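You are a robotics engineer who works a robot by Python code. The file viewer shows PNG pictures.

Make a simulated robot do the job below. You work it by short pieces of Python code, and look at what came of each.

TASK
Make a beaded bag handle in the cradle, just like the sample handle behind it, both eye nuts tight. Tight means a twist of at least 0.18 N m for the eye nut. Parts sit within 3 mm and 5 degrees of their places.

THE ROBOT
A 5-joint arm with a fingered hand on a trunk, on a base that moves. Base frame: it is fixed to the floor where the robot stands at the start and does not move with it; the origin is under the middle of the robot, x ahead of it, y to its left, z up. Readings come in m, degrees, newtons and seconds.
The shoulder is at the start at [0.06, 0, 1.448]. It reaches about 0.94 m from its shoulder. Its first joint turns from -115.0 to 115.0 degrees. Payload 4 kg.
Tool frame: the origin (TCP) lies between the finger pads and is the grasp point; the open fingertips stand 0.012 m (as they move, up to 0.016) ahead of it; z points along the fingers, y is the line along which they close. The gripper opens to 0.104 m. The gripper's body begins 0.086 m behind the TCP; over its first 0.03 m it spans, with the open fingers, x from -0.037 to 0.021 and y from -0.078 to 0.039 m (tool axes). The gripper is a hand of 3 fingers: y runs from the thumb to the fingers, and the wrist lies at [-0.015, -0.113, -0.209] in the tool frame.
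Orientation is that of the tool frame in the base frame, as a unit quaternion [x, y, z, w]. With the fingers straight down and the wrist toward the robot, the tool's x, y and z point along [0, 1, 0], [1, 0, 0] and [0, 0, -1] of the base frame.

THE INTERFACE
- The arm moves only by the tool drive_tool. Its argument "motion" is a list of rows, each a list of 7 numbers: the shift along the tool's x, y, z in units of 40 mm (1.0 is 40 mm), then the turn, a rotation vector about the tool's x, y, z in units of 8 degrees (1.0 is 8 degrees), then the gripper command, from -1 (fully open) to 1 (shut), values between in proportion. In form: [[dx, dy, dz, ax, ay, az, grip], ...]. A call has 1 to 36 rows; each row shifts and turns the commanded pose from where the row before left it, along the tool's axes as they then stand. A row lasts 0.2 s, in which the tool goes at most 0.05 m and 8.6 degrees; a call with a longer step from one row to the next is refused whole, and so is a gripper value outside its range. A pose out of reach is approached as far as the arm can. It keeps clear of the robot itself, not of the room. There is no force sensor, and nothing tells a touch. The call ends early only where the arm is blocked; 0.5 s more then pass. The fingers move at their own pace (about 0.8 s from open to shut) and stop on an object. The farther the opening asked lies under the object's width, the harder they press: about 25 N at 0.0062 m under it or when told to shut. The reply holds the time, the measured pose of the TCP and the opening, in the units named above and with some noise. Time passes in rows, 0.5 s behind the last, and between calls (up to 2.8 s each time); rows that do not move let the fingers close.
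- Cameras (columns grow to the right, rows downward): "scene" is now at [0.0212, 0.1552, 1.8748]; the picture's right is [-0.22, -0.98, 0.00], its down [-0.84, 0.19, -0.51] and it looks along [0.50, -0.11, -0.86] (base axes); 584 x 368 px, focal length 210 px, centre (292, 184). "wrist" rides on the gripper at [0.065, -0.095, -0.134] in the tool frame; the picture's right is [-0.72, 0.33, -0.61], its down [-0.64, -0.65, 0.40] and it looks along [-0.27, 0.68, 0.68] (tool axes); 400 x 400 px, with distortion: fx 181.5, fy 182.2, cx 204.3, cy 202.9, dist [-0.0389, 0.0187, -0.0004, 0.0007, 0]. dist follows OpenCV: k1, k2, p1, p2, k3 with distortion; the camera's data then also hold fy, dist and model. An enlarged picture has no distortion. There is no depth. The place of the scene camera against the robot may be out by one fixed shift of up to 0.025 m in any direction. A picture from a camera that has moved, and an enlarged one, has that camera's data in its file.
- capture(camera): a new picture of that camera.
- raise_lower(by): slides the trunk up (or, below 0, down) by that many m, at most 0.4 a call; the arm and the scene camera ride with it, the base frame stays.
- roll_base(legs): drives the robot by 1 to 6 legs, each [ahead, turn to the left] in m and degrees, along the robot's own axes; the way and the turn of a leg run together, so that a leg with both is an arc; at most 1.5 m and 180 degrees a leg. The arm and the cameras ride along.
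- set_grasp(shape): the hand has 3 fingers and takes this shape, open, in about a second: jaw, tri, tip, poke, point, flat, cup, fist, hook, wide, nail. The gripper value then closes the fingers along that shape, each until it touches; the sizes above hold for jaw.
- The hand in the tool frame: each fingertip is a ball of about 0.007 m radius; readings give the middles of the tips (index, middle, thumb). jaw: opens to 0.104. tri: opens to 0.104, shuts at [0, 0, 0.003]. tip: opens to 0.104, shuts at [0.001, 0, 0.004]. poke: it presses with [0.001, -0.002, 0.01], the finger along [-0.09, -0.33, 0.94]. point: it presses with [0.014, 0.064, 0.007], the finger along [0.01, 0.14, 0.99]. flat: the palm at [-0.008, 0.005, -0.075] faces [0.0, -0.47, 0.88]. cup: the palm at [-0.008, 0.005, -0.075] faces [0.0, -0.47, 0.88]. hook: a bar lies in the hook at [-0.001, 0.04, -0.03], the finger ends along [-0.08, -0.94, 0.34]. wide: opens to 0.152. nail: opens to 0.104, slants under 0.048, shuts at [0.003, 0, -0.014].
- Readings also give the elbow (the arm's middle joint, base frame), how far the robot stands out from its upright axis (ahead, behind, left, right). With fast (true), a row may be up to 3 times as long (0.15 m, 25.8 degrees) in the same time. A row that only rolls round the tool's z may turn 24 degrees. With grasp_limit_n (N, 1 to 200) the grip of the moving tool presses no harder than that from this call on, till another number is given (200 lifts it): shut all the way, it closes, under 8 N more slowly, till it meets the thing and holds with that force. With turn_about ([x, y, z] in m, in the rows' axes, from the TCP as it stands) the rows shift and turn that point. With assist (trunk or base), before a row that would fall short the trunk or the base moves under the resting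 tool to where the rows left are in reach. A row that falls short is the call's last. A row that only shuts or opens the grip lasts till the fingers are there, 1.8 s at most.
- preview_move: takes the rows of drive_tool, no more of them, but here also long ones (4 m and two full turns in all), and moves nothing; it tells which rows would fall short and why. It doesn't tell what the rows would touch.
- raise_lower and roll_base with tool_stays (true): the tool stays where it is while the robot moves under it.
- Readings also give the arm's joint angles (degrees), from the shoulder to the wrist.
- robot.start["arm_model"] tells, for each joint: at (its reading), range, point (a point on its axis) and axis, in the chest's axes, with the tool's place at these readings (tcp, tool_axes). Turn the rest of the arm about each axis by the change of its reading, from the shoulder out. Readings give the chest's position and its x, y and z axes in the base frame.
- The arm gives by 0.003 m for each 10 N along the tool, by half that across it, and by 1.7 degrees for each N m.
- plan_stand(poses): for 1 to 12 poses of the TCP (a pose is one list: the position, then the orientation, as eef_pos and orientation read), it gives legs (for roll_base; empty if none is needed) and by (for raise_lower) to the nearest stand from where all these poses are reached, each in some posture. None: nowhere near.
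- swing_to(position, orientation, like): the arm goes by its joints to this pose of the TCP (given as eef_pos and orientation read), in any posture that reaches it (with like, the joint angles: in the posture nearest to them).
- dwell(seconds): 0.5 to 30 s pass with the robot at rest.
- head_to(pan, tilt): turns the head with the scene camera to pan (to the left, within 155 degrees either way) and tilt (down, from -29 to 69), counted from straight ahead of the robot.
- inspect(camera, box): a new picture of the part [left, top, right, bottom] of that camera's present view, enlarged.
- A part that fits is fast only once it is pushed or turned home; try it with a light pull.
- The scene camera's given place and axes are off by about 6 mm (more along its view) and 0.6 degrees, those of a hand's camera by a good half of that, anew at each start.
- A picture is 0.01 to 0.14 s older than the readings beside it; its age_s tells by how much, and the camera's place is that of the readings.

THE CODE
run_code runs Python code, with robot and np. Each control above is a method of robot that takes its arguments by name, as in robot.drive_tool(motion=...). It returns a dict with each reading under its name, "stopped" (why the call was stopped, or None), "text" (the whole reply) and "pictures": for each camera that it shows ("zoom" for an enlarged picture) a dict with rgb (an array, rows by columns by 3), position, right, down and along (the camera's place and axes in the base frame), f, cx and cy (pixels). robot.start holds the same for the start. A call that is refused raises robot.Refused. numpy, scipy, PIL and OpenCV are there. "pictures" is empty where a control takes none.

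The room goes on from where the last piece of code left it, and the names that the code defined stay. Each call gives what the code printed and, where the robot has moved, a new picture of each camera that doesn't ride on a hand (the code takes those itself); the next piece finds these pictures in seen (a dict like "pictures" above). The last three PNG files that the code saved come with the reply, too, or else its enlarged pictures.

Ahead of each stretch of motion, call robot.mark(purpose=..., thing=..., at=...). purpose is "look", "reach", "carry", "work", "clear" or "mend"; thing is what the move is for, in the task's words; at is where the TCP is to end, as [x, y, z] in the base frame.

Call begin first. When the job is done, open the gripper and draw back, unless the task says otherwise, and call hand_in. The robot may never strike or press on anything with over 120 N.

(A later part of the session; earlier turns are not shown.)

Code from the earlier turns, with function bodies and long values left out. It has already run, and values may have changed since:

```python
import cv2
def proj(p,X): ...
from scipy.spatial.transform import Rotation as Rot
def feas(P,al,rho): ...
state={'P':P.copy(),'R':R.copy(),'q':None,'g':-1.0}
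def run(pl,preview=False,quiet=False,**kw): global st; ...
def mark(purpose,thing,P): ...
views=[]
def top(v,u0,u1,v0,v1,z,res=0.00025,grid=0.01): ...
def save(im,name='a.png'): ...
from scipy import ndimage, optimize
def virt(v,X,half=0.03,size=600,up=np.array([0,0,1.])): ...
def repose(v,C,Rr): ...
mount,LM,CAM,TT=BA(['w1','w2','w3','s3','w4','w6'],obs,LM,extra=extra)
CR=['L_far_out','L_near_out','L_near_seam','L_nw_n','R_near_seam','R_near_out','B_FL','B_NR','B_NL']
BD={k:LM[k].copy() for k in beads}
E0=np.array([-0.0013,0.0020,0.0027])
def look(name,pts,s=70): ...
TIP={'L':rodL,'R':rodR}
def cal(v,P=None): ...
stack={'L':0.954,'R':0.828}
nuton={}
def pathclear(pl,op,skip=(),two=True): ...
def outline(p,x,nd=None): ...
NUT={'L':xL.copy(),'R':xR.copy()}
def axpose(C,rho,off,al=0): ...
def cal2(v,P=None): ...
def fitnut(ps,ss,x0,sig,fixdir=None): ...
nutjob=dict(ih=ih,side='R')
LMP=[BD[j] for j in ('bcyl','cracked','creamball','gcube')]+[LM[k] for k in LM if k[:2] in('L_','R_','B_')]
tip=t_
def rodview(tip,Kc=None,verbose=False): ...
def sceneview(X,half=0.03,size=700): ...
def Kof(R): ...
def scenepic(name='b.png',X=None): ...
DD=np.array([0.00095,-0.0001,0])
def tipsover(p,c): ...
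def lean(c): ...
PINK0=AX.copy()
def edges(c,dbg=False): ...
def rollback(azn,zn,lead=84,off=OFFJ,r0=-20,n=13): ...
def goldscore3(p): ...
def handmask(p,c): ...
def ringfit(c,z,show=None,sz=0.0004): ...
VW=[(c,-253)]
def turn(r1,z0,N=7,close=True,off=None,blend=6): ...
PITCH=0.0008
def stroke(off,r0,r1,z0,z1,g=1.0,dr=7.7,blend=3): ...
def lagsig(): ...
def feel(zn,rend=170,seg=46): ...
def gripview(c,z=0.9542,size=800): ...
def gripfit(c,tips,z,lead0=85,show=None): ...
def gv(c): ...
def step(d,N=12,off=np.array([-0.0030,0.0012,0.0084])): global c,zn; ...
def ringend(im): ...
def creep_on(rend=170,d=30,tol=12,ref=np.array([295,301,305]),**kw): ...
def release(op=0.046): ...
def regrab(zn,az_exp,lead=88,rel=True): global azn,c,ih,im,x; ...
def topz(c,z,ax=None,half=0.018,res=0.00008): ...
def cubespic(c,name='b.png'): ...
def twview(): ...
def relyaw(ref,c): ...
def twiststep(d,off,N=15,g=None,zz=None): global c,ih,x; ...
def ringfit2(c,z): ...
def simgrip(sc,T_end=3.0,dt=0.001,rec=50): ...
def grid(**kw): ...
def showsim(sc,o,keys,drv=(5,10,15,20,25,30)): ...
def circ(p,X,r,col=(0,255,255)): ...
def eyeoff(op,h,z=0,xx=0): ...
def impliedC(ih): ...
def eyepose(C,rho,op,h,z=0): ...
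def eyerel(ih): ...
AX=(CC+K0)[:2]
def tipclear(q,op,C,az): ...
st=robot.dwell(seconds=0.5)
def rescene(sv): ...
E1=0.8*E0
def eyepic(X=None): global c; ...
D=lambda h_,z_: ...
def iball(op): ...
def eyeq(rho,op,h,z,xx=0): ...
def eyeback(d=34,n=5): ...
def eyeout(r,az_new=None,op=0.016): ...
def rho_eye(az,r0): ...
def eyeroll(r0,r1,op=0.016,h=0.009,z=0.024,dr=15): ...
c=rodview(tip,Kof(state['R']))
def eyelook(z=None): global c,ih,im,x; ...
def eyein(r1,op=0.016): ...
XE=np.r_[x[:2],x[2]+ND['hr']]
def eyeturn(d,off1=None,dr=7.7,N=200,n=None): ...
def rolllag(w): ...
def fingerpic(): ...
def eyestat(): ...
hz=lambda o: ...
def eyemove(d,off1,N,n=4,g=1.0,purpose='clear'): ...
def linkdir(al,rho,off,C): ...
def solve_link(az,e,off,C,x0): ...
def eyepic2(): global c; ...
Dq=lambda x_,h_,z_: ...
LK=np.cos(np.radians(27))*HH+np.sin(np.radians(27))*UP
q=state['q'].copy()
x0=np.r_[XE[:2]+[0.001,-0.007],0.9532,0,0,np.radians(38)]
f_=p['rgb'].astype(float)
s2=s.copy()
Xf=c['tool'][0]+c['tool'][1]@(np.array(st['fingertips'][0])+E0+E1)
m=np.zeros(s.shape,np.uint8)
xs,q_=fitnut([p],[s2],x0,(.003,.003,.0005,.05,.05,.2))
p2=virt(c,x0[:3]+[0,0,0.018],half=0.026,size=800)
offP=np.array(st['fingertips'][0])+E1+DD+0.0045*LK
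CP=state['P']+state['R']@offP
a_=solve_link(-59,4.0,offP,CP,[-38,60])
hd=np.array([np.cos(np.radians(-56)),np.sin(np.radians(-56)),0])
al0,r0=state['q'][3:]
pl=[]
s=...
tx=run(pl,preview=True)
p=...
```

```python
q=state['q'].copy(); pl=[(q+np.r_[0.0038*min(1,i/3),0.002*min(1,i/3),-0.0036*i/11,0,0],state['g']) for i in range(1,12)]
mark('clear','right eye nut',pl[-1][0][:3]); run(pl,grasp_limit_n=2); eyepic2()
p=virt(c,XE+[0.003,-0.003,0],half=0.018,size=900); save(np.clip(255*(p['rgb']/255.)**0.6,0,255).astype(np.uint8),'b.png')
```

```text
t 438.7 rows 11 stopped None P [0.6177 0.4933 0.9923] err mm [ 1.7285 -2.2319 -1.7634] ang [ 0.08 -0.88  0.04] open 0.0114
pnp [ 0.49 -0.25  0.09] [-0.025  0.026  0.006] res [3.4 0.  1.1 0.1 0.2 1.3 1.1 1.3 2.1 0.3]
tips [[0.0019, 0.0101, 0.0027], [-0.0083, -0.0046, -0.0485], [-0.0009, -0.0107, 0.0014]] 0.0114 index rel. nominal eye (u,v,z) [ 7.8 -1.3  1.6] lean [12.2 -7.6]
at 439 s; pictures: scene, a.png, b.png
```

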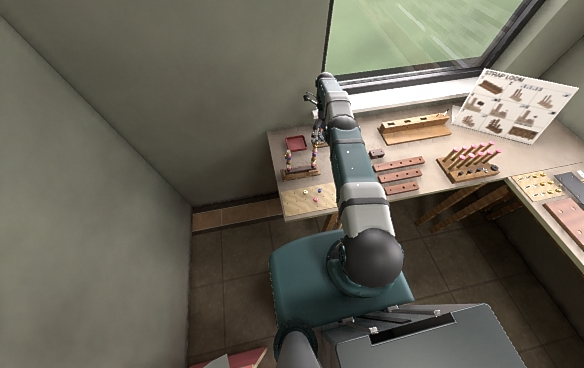

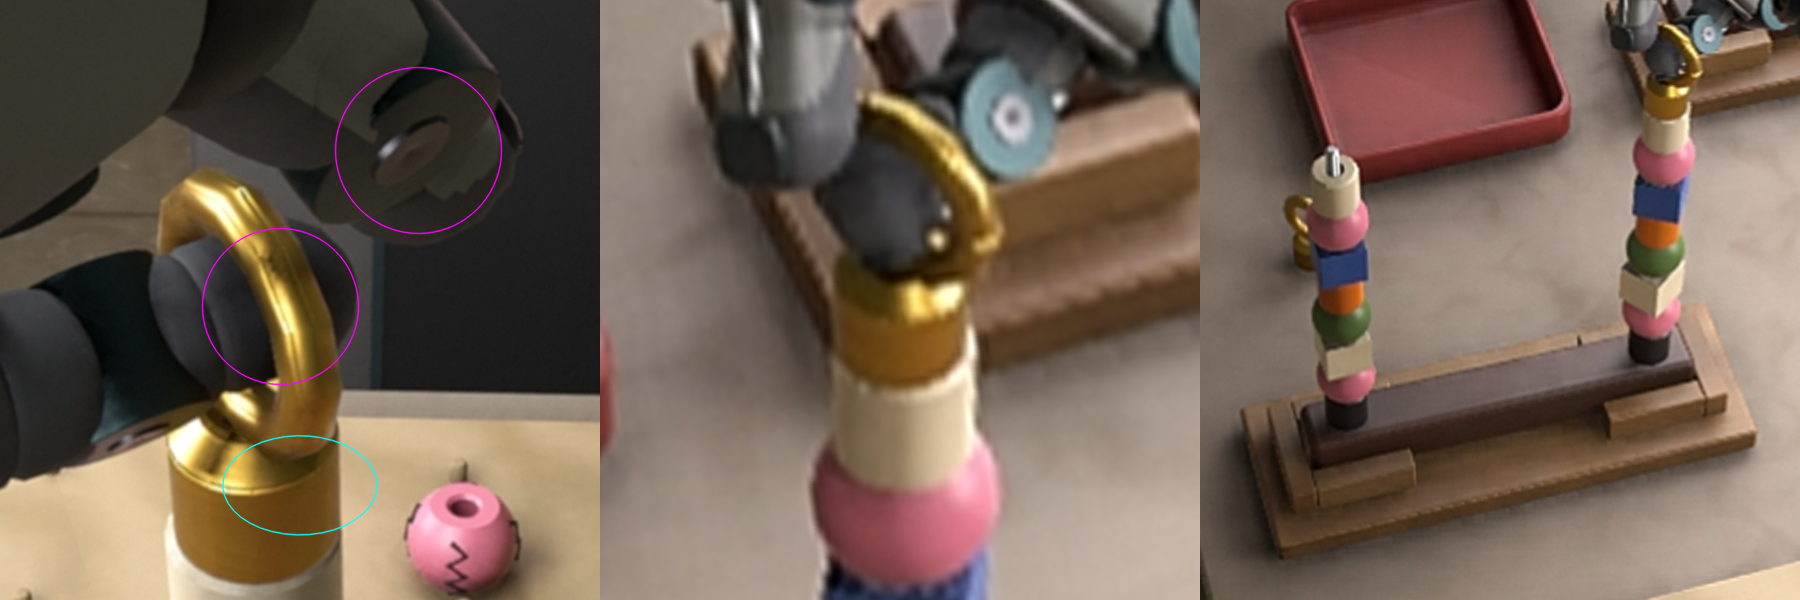

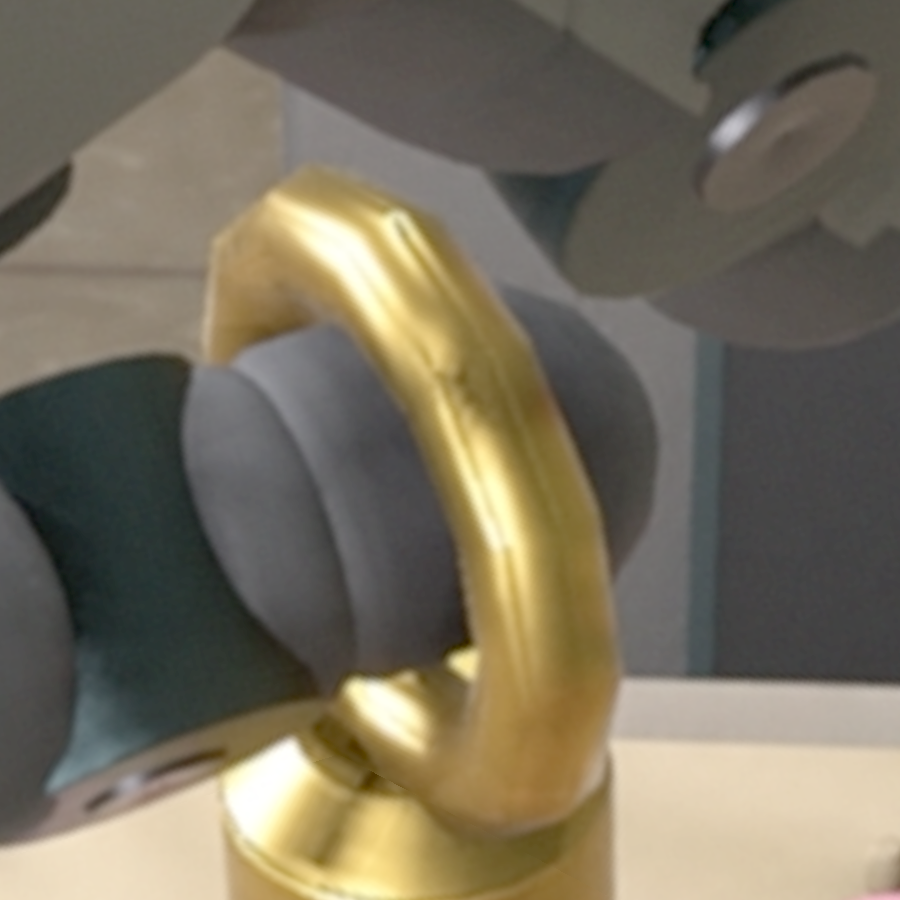

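```python
print('CR',CR if not isinstance(CR,dict) else {k:np.round(v_,4) for k,v_ in CR.items()}); print('BD',BD if not isinstance(BD,dict) else list(BD)[:5]); print(CAM.keys())
for i in (0,1,2,4,6,7): print(views[i]['name'],views[i]['base']['position'].round(3),len(views[i]['tiles']))
ims=[]
for i in (1,2):
    v_=views[i]; w=repose(v_,*CAM[v_['name']]) if v_['name'] in CAM else cal(v_)
    ims.append(top(w,0.572,0.648,0.445,0.655,0.796,res=0.00012))
w=VW[3][0]; print(w['base']['position']); ims.append(top(w,0.572,0.648,0.445,0.655,0.796,res=0.00012))
save(np.vstack(ims[:2]),'a.png'); save(ims[2],'b.png')
```

```text
CR ['L_far_out', 'L_near_out', 'L_near_seam', 'L_nw_n', 'R_near_seam', 'R_near_out', 'B_FL', 'B_NR', 'B_NL']
BD ['pink1', 'black1', 'creamball', 'ccube2', 'bcubeF']
dict_keys(['w1', 'w2', 'w3', 's3', 'w4', 'w6'])
w1 [0.439 0.682 1.191] 12
w2 [0.549 0.443 1.153] 20
w3 [0.548 0.444 0.982] 18
w4 [0.545 0.446 0.926] 9
w5 [0.545 0.446 0.926] 9
w6 [0.515 0.618 0.959] 16
[0.6056 0.4184 1.1584]
at 439 s; pictures: a.png, b.png
```

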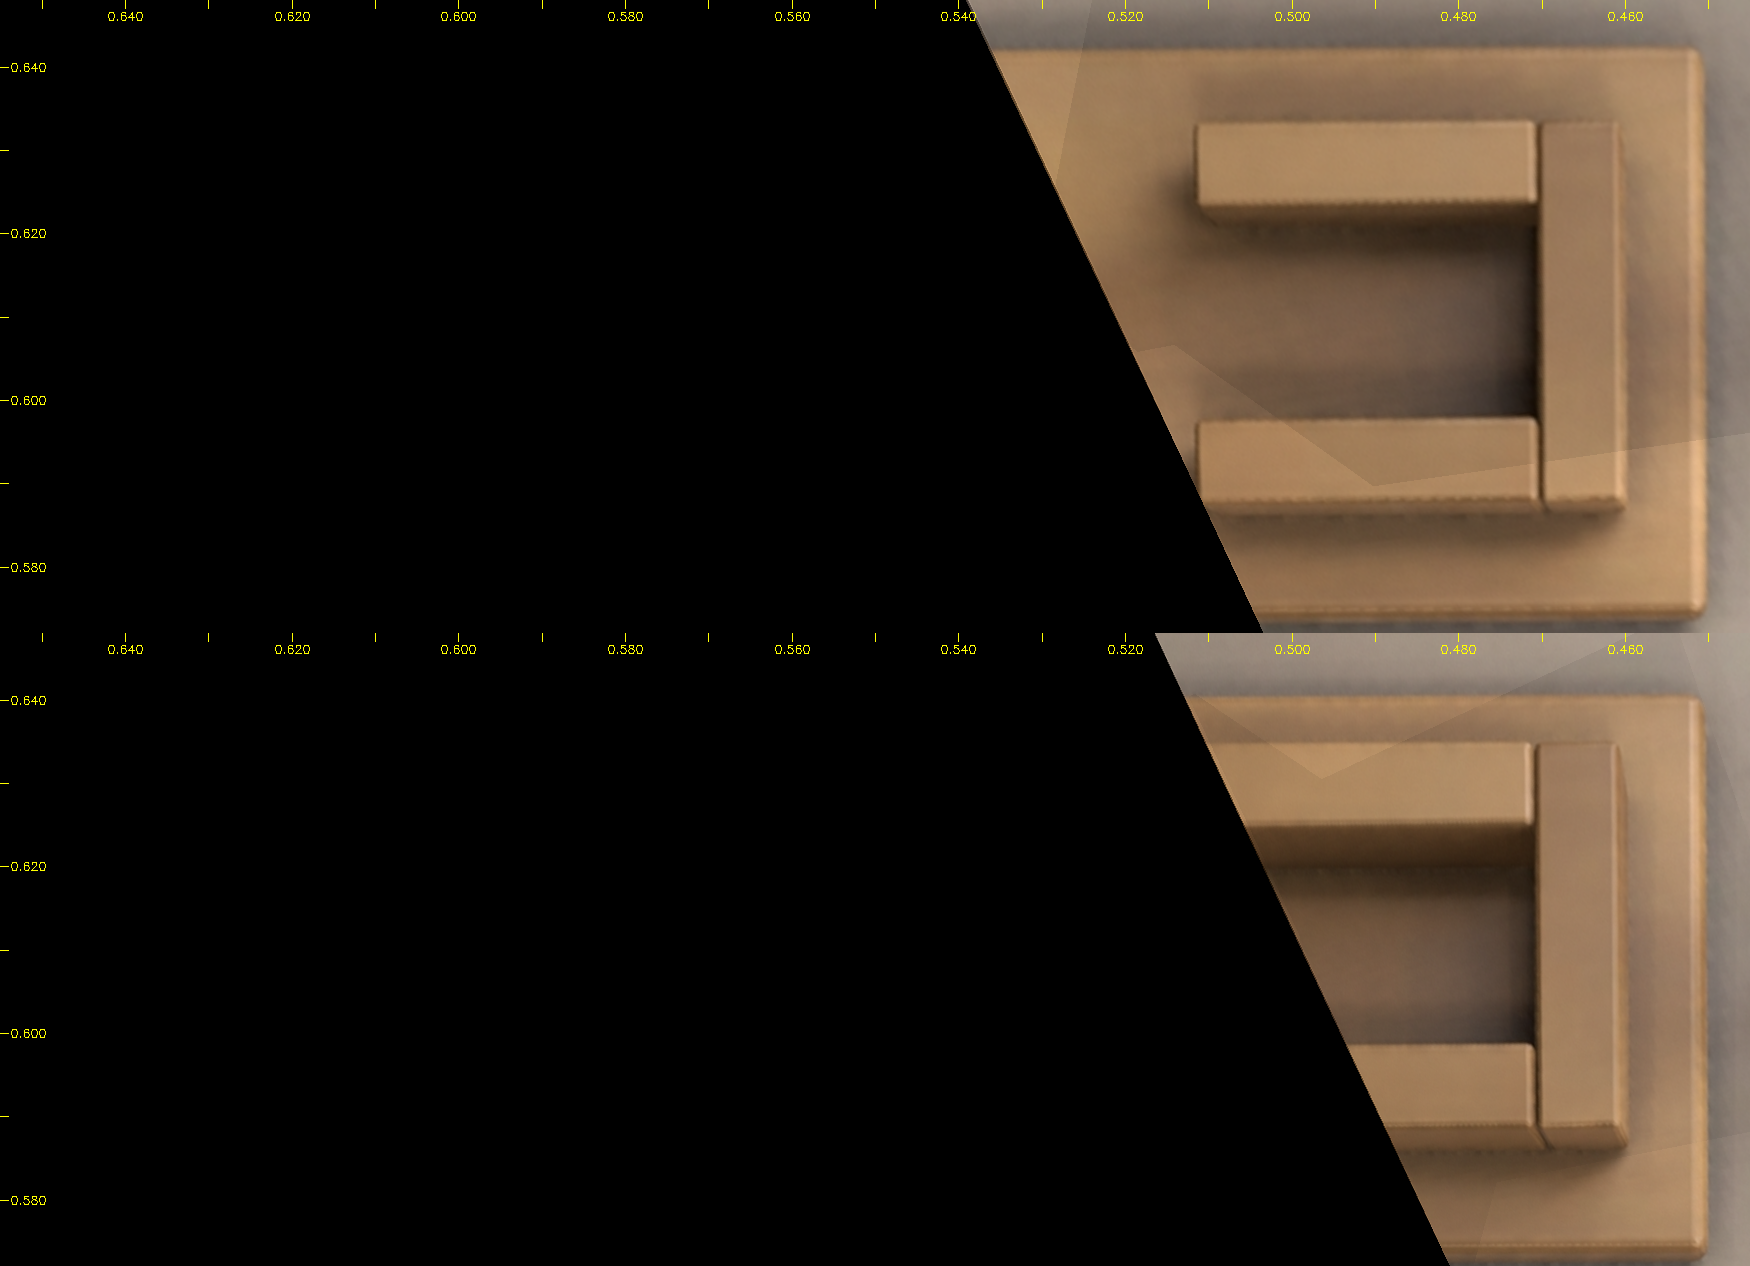

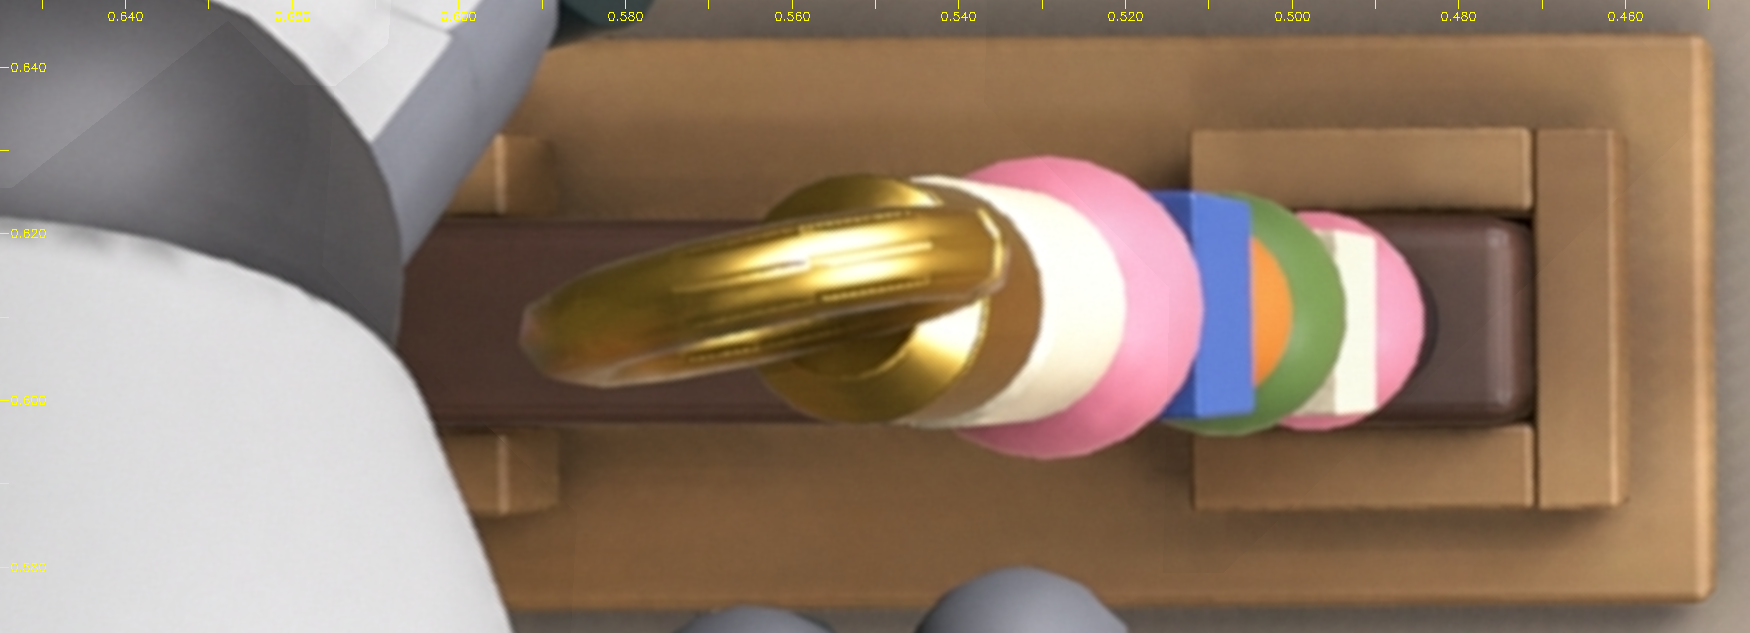

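```python
offP=np.array(st['fingertips'][0])+E1+DD+0.0045*LK; CP=state['P']+state['R']@offP
CP1=CP+np.array([0.018,0.0025,-0.0010]); a_=solve_link(-58,6.0,offP,CP1,[-34,57]); print(a_)
al0,r0=state['q'][3:]; pl=[(axpose(CP+(CP1-CP)*np.array([t,t,t*t]),r0+(a_[1]-r0)*t,offP,al0+(a_[0]-al0)*t),state['g']) for t in (0.12,0.3,0.5,0.7,0.88,1)]
print(run(pl+[(axpose(CP1+[0.016,-0.008,-0.002],a_[1],offP,a_[0]),state['g'])],preview=True)[:150],pathclear(pl[-1:],0.011))
def pullpic():
    global c
    c=rodview(tip,Kof(state['R'])); Pt,Rt=c['tool']; X=Pt+Rt@(np.array(st['fingertips'][0])+E0+E1+0.0045*LK)
    p=virt(c,X,half=0.022,size=600); im=np.clip(255*(p['rgb']/255.)**0.6,0,255).astype(np.uint8)
    sc_,ps2=sceneview(np.r_[0.62,0.55,0.875],half=0.12,size=600); v_=look('b',[np.array([0.61,0.485,0.80]),np.array([0.61,0.62,0.80])]); w=cal2(v_,P=Pt+Rt@E0); p3=virt(w,np.array([0.61,0.55,0.805]),half=0.105,size=600)
    save(np.hstack([im,ps2['rgb'],p3['rgb']]),'a.png'); print('tips',st['fingertips'][0],'finger point - nominal eye',((X-XE)*1000).round(1))
if run(pl,preview=True).startswith('every'):
    mark('mend','right eye nut',pl[-1][0][:3]); run(pl,grasp_limit_n=2); pullpic()
```

```text
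[-34.2042  57.2526]
would fall short: row 7 (row 7: the arm is stretched; short by 0.02 m and 1.0 degrees; no clear posture reaches the last pose from here; with assist t [(13.6, 'rodR', 'f'), (21.2, 'stackR', 'f'), (67.1, 'sample0.40', 'h'), (102.2, 'stackL', 't'), (103.8, 'rodL', 't')]
t 440.4 rows 6 stopped None P [0.6287 0.4954 0.9948] err mm [-4.492  -2.7147  1.7453] ang [ 0.02 -0.68 -0.28] open 0.0122
pnp [-1.02 -0.49  0.08] [-0.046  0.032  0.062] res [2.4 0.9 1.9 1.4 1.5 0.9]
tips [0.001, 0.012, 0.003] finger point - nominal eye [23.7 -4.7  0.9]
at 440 s; pictures: scene, a.png
```

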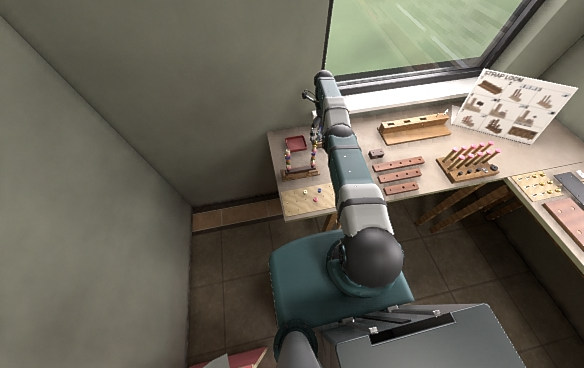

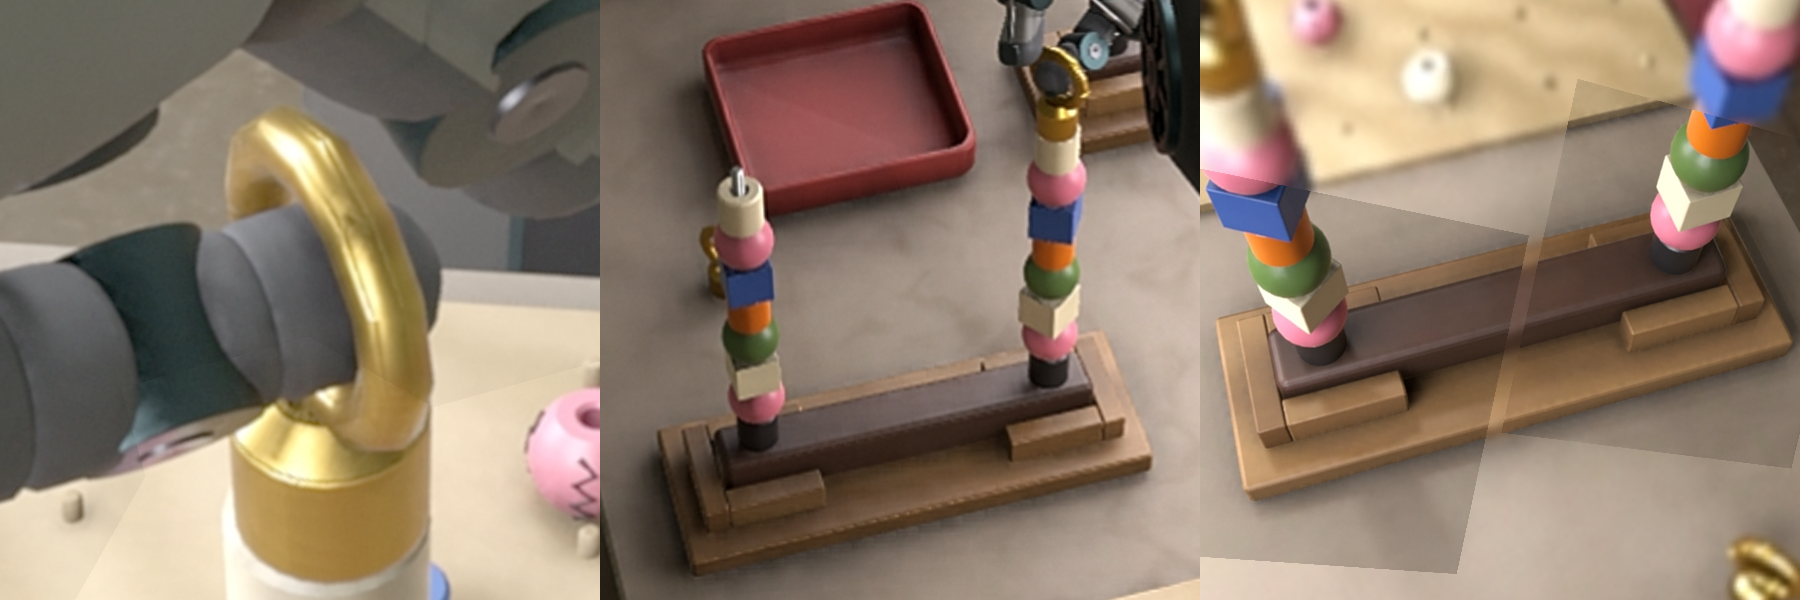

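```python
CP=state['P']+state['R']@offP; CP1=CP+np.array([0.0,0.0005,-0.0012]); a_=solve_link(-58,11.5,offP,CP1,[-26,55]); print(a_)
al0,r0=state['q'][3:]; pl=[(axpose(CP+(CP1-CP)*t,r0+(a_[1]-r0)*t,offP,al0+(a_[0]-al0)*t),state['g']) for t in (0.25,0.55,0.85,1)]
print(run(pl+[(axpose(CP1+[0.016,-0.008,-0.002],a_[1],offP,a_[0]),state['g'])],preview=True)[:150])
mark('mend','right eye nut',pl[-1][0][:3]); run(pl,grasp_limit_n=2); pullpic(); print(st['joint angles'])
```

```text
[-25.1504  56.0314]
every row is in reach
fingertips at the last pose, as now bent (base frame): [[0.8, 0.096, 0.979], [0.804, 0.065, 1.025], [0.805, 0.108, 0.997]]
t 441.7 rows 4 stopped None P [0.6268 0.4963 0.9927] err mm [-4.4606 -2.4922  1.0633] ang [ 0.13 -0.54 -0.28] open 0.0107
pnp [-0.82 -1.81  0.15] [-0.097  0.066  0.096] res [0.2]
tips [0.001, 0.0096, 0.0029] finger point - nominal eye [23.9 -4.1  1.4]
[9.9, 71.6, 0.0, 48.5, 0.0, 84.6, 55.9]
at 442 s; pictures: scene, a.png
```

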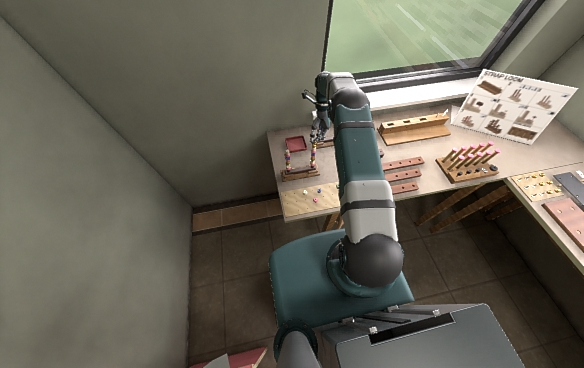

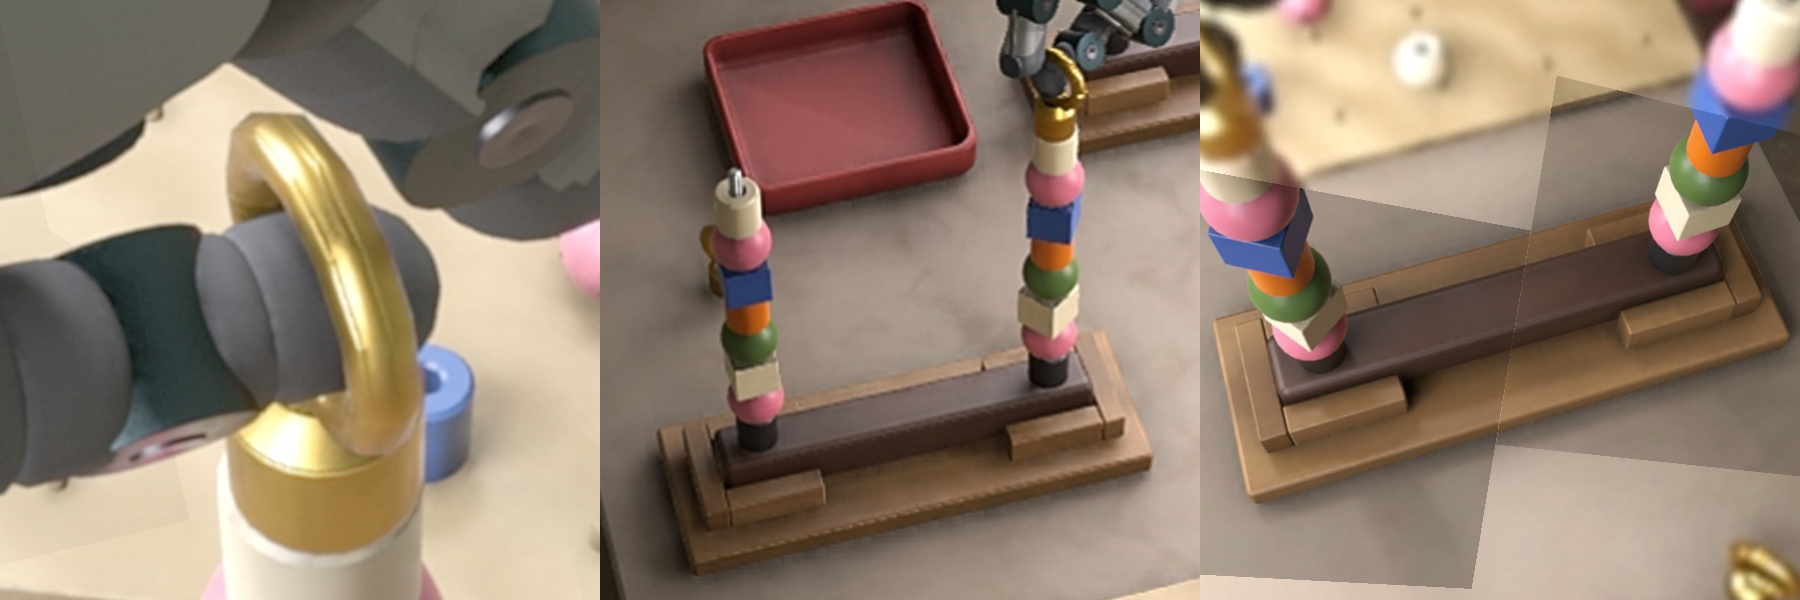

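```python
def resync(dP,dR):
    Pn=state['P']+dP; Rn_=Rot.from_rotvec(np.radians(dR)).as_matrix()@state['R']
    a=optimize.least_squares(lambda a:Rot.from_matrix(feas(Pn,*a)@Rn_.T).as_rotvec(),state['q'][3:]).x
    state.update(P=Pn,R=feas(Pn,*a),q=np.r_[Pn,a]); print('resync',state['q'])
resync(np.array([-0.0065,-0.0001,0.0026]),np.array([0.05,-0.85,-0.33]))
q=state['q'].copy(); pl=[(q+np.r_[0.009*t,0.0003*t,-0.0016*t,0,0],state['g']) for t in (0.25,0.55,0.85,1)]
mark('mend','right eye nut',pl[-1][0][:3]); run(pl,grasp_limit_n=2); pullpic()
```

```text
resync [  0.6248   0.4987   0.9942 -24.3188  56.1481]
t 443.0 rows 4 stopped None P [0.6292 0.4964 0.994 ] err mm [-4.5919 -2.5949  1.3633] ang [ 0.26  0.86 -0.02] open 0.0112
pnp [-0.82 -1.7   0.16] [-0.09   0.068  0.092] res [0.1]
tips [0.001, 0.0096, 0.0029] finger point - nominal eye [26.3 -3.8  2.5]
at 443 s; pictures: scene, a.png
```

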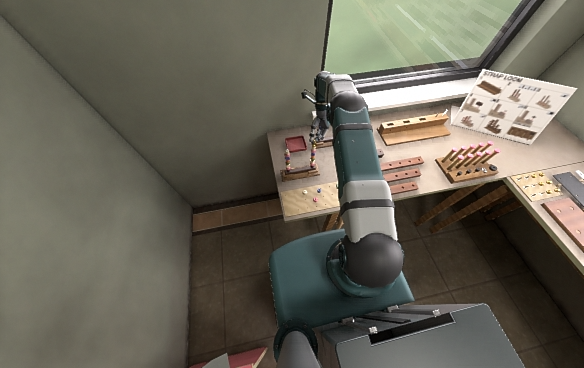

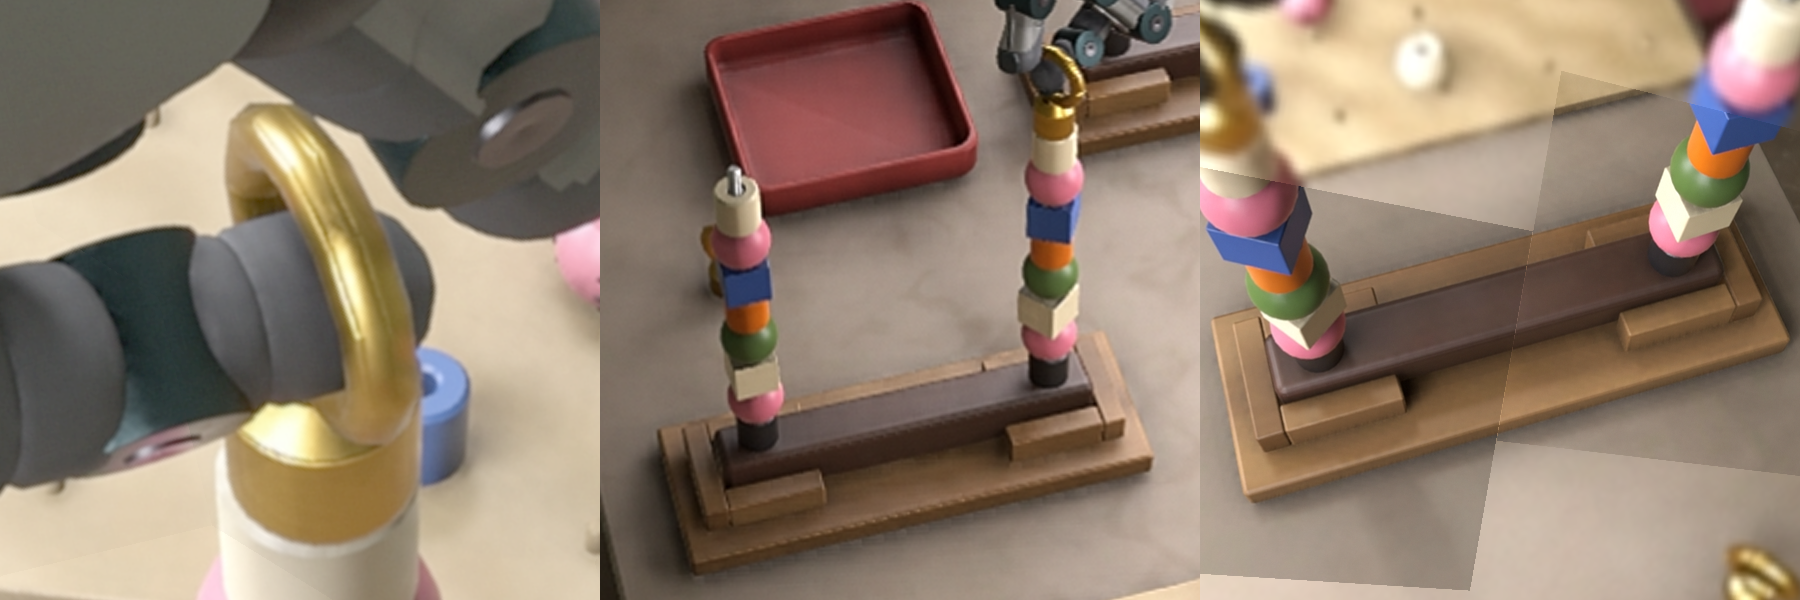

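```python
z1=robot.inspect(camera='scene',box=[255,60,395,200])['pictures']['zoom']['rgb']
w=robot.capture(camera='wrist')['pictures']['wrist']['rgb']
h_=z1.shape[0]; save(np.hstack([cv2.resize(z1,(int(z1.shape[1]*850/h_),850)),cv2.resize(w,(850,850))])[:,:1800],'a.png')
for i in range(-8,0): v_=views[i]; print(v_['cmd'][0].round(4),((v_['meas'][0]-v_['cmd'][0])*1000).round(1),v_['base']['position'].round(4),v_['base']['along'].round(4))
```

```text
[0.611  0.494  0.9937] [-0.8 -3.4 -1.5] [0.035  0.7037 1.7006] [ 0.4994 -0.1051 -0.86  ]
[0.6122 0.4936 0.9977] [-0.5 -4.5 -2.2] [0.0349 0.7036 1.7006] [ 0.4994 -0.1051 -0.86  ]
[0.6122 0.4936 0.9977] [-0.5 -4.5 -2.2] [0.0349 0.7036 1.7006] [ 0.4994 -0.1051 -0.86  ]
[0.616  0.4956 0.9941] [ 1.7 -2.2 -1.8] [0.0349 0.7036 1.7006] [ 0.4994 -0.1051 -0.86  ]
[0.616  0.4956 0.9941] [ 1.7 -2.2 -1.8] [0.0349 0.7036 1.7006] [ 0.4994 -0.1051 -0.86  ]
[0.6332 0.4981 0.9931] [-4.5 -2.7  1.7] [0.0326 0.7031 1.7015] [ 0.5007 -0.105  -0.8592]
[0.6313 0.4988 0.9916] [-4.5 -2.5  1.1] [0.033  0.702  1.7045] [ 0.5004 -0.1044 -0.8595]
[0.6338 0.499  0.9926] [-4.6 -2.6  1.4] [0.029  0.7016 1.7047] [ 0.5024 -0.1042 -0.8583]
at 443 s; pictures: a.png
```

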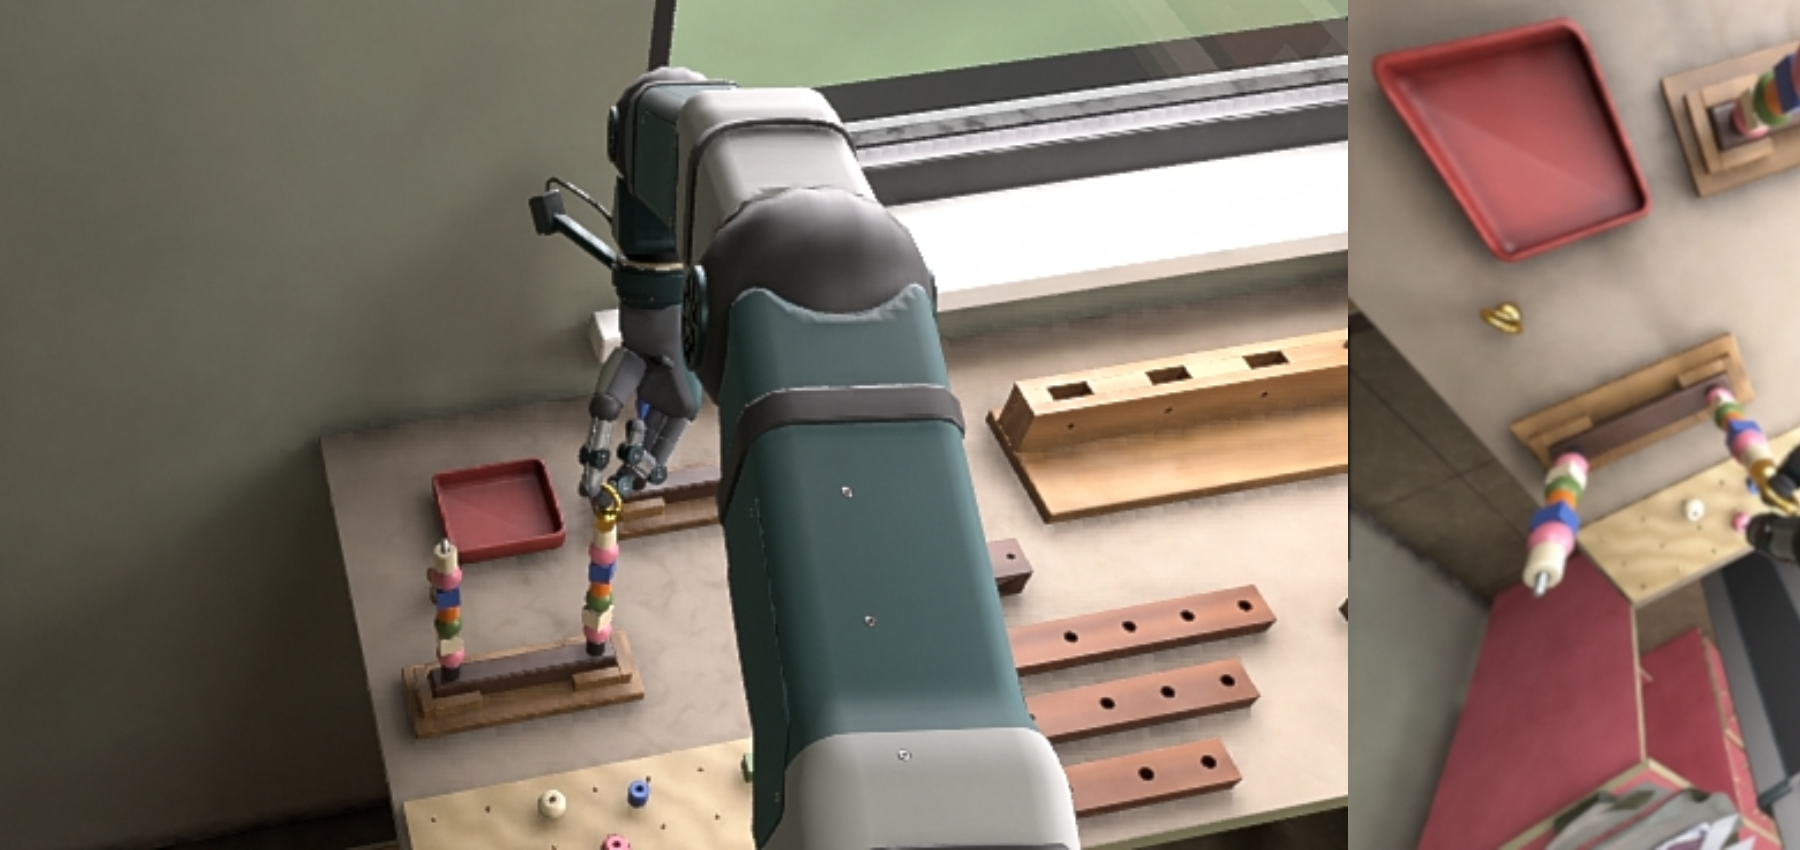

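```python
resync(np.array([0.0065,0.0001,-0.0026]),np.array([-0.05,0.85,0.33]))
q=state['q'].copy(); pts=[(-2,-1.2,0.4),(-4.5,-2.5,0.9),(-7,-4.2,1.4),(-8.3,-6,1.8),(-8,-8,2.2),(-7,-10,2.5),(-6,-12,2.8),(-5,-13.5,3.0)]
pl=[(q+np.r_[np.array(a)/1000,0,0],state['g']) for a in pts]
mark('mend','right eye nut',pl[-1][0][:3]); run(pl,grasp_limit_n=2); pullpic(); print(st['text'].split('chest position')[1][:120])
```

```text
resync [  0.6403   0.4991   0.99   -25.1505  56.0269]
t 445.0 rows 8 stopped None P [0.6327 0.4824 0.9933] err mm [-2.606  -3.2326  0.2633] ang [-0.05 -0.81  0.04] open 0.0099
pnp [-0.45  0.23  0.35] [0.03  0.104 0.005] res [2.6 1.  1.8 0.1 0.1 0.6]
tips [0.0009, 0.009, 0.0038] finger point - nominal eye [ 28.  -14.1   2.7]
: [0.2875, 0.4674, 1.2779]
chest axes: [[0.8716, -0.4903, 0.0001], [0.4903, 0.8716, -0.0001], [0.0, 0.0001, 1.0]]
head p
at 445 s; pictures: scene, a.png
```

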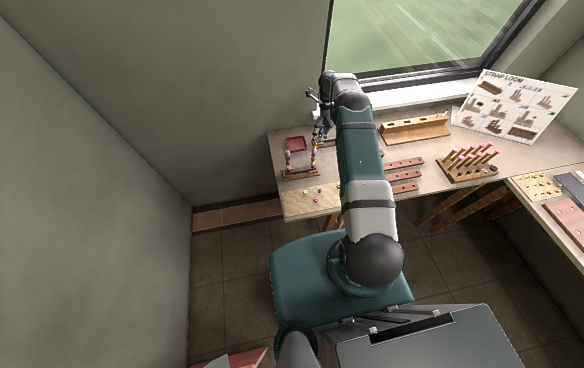

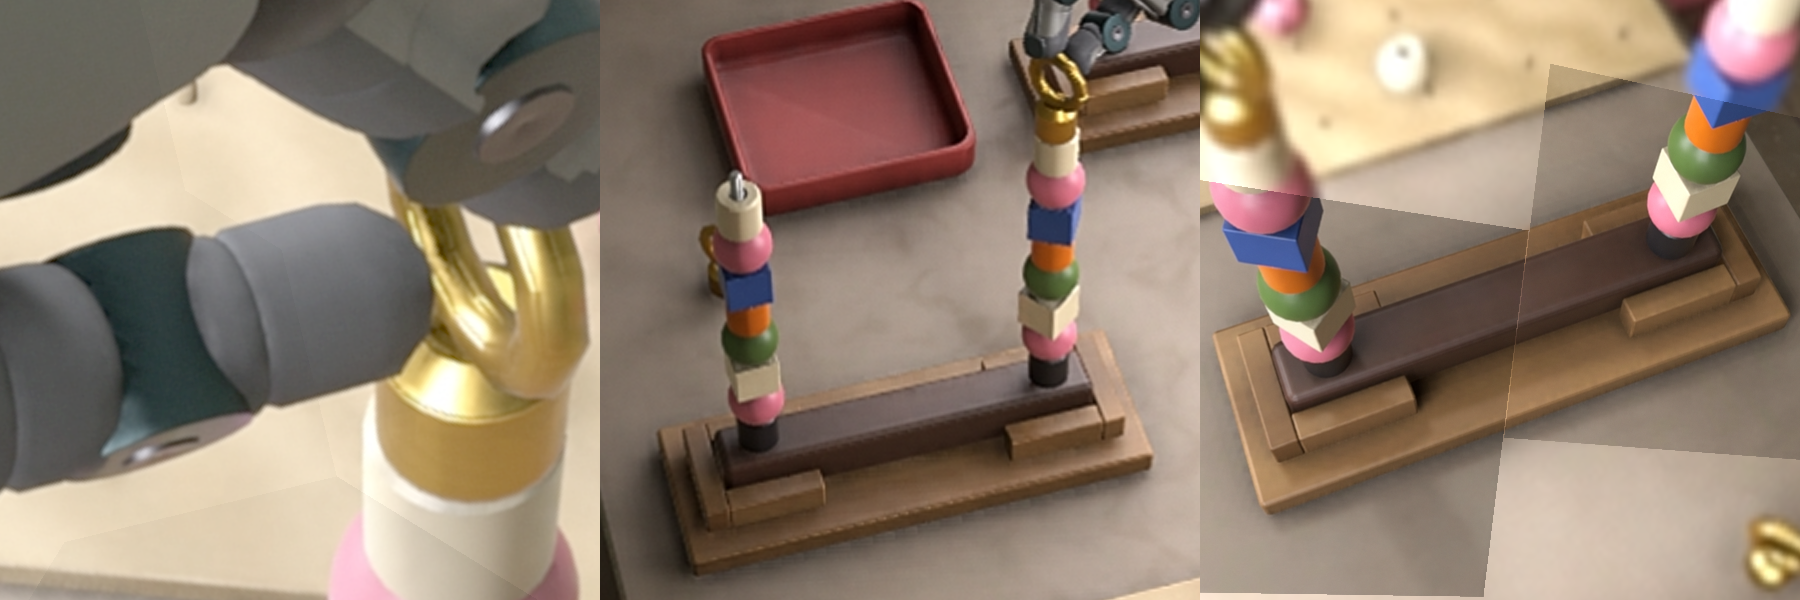

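```python
def leanfit(x0,show=True):
    global c
    c=rodview(tip,Kof(state['R'])); p=virt(c,x0[:3]+[0,0,0.016],half=0.03,size=400); s=goldscore3(p); m=handmask(p,c)
    Xf=c['tool'][0]+c['tool'][1]@(np.array(st['fingertips'][0])+E0+E1); mm=m.astype(np.uint8)
    for t_ in np.linspace(0,0.025,8):
        X=Xf+c['tool'][1]@LK*t_; px=proj(p,X)[0]; cv2.circle(mm,(int(px[0]),int(px[1])),int(0.008*p['f']/np.linalg.norm(X-p['position'])),1,-1)
    s[mm>0]=np.maximum(s[mm>0],0)
    xs,q_=fitnut([p],[s],x0,(.004,.004,.0004,.03,.03,.12)); print('mouth',((xs[:3]-[XE[0],XE[1],0.9529])*1000).round(1),'ang',np.degrees(xs[3:]).round(1),round(q_,2))
    p2=virt(c,x0[:3]+[0,0,0.016],half=0.03,size=700); return xs,outline(p2,xs)
resync(np.array([-0.0047,-0.0005,0.0016]),np.array([-0.05,-1.05,-0.04]))
x0=np.r_[XE[:2]+[0.019,-0.003],0.9532,0.11,-0.015,np.radians(34)]
xs,imA=leanfit(x0); st=robot.dwell(seconds=1.5); xs2,imB=leanfit(xs); save(np.hstack([imA,imB]),'a.png')
```

```text
resync [  0.6306   0.4851   0.9946 -24.1088  55.8824]
pnp [ 0.48  0.48 -0.08] [ 0.03  -0.04   0.005] res [2.8 0.3 1.  0.  1.5 2.8 1.6 1. ]
mouth [12.9 -0.9  0.3] ang [ 2.8  0.1 34.2] 0.45
pnp [ 0.86  0.58 -0.18] [ 0.026 -0.028 -0.082] res [3.2 0.9 0.3 1.5 2.1 1.6 0.1]
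mouth [ 2.6 -0.2  0.4] ang [ 1.6 -0.3 30.5] 0.31
at 447 s; pictures: scene, a.png
```

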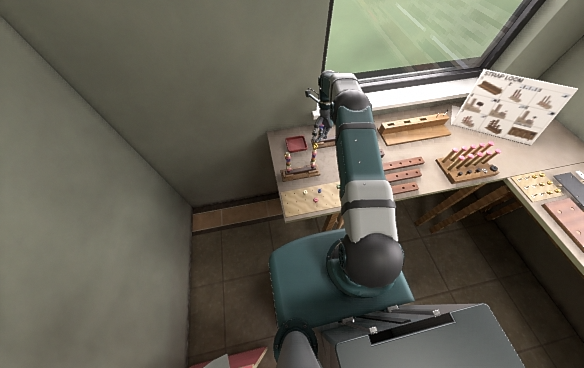

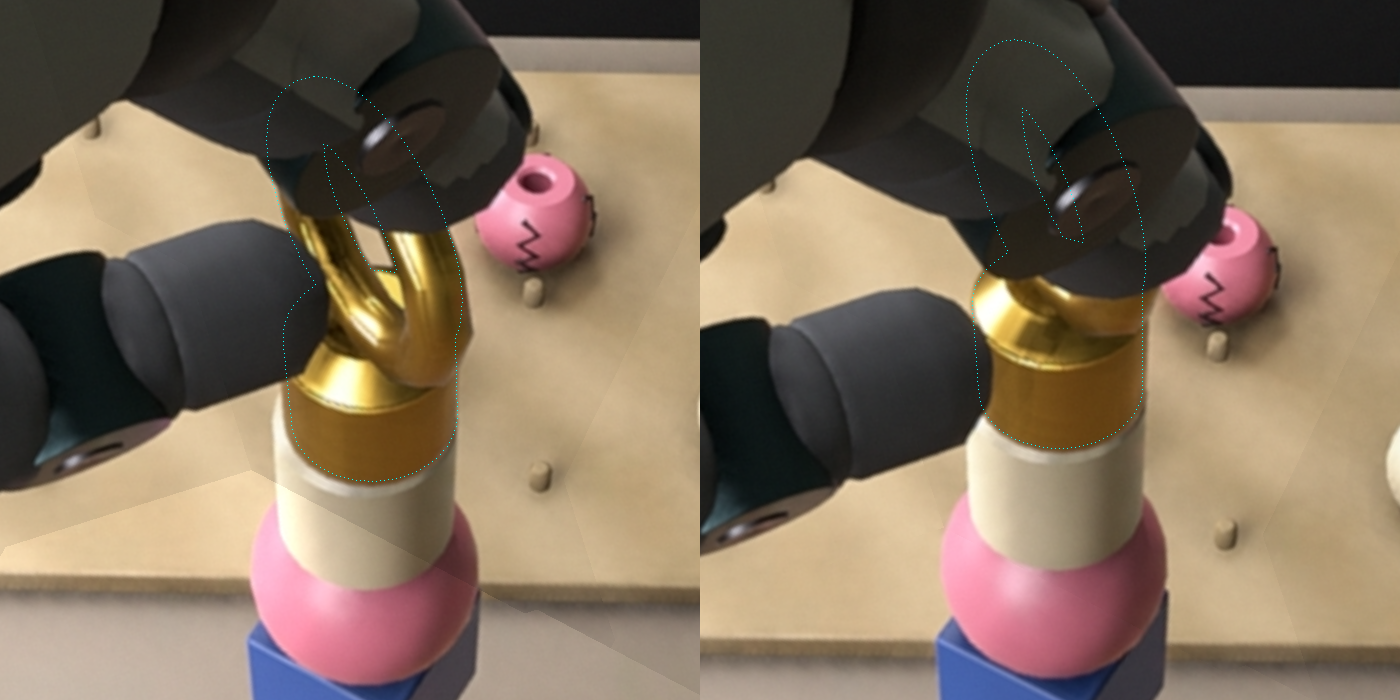

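```python
print({k:(v_ if not isinstance(v_,dict) else '...') for k,v_ in nutjob.items()}); print(NUT,TIP,stack,nuton,len(LMP),PITCH,PINK0,AX,tip)
_=scenepic('a.png')
```

```text
{'ih': '...', 'side': 'R'}
{'L': array([0.7199, 0.6037, 0.7772, 0.    , 0.    , 0.6385]), 'R': array([ 0.4951,  0.2403,  0.7772,  0.    ,  0.    , -1.1734])} {'L': array([0.6093, 0.6136, 0.9661]), 'R': array([0.6094, 0.4893, 0.9661])} {'L': 0.954, 'R': 0.954} {} 25 0.0008 [0.6097 0.4893] [0.6085 0.49  ] [0.6094 0.4893 0.9661]
at 447 s; pictures: a.png
```

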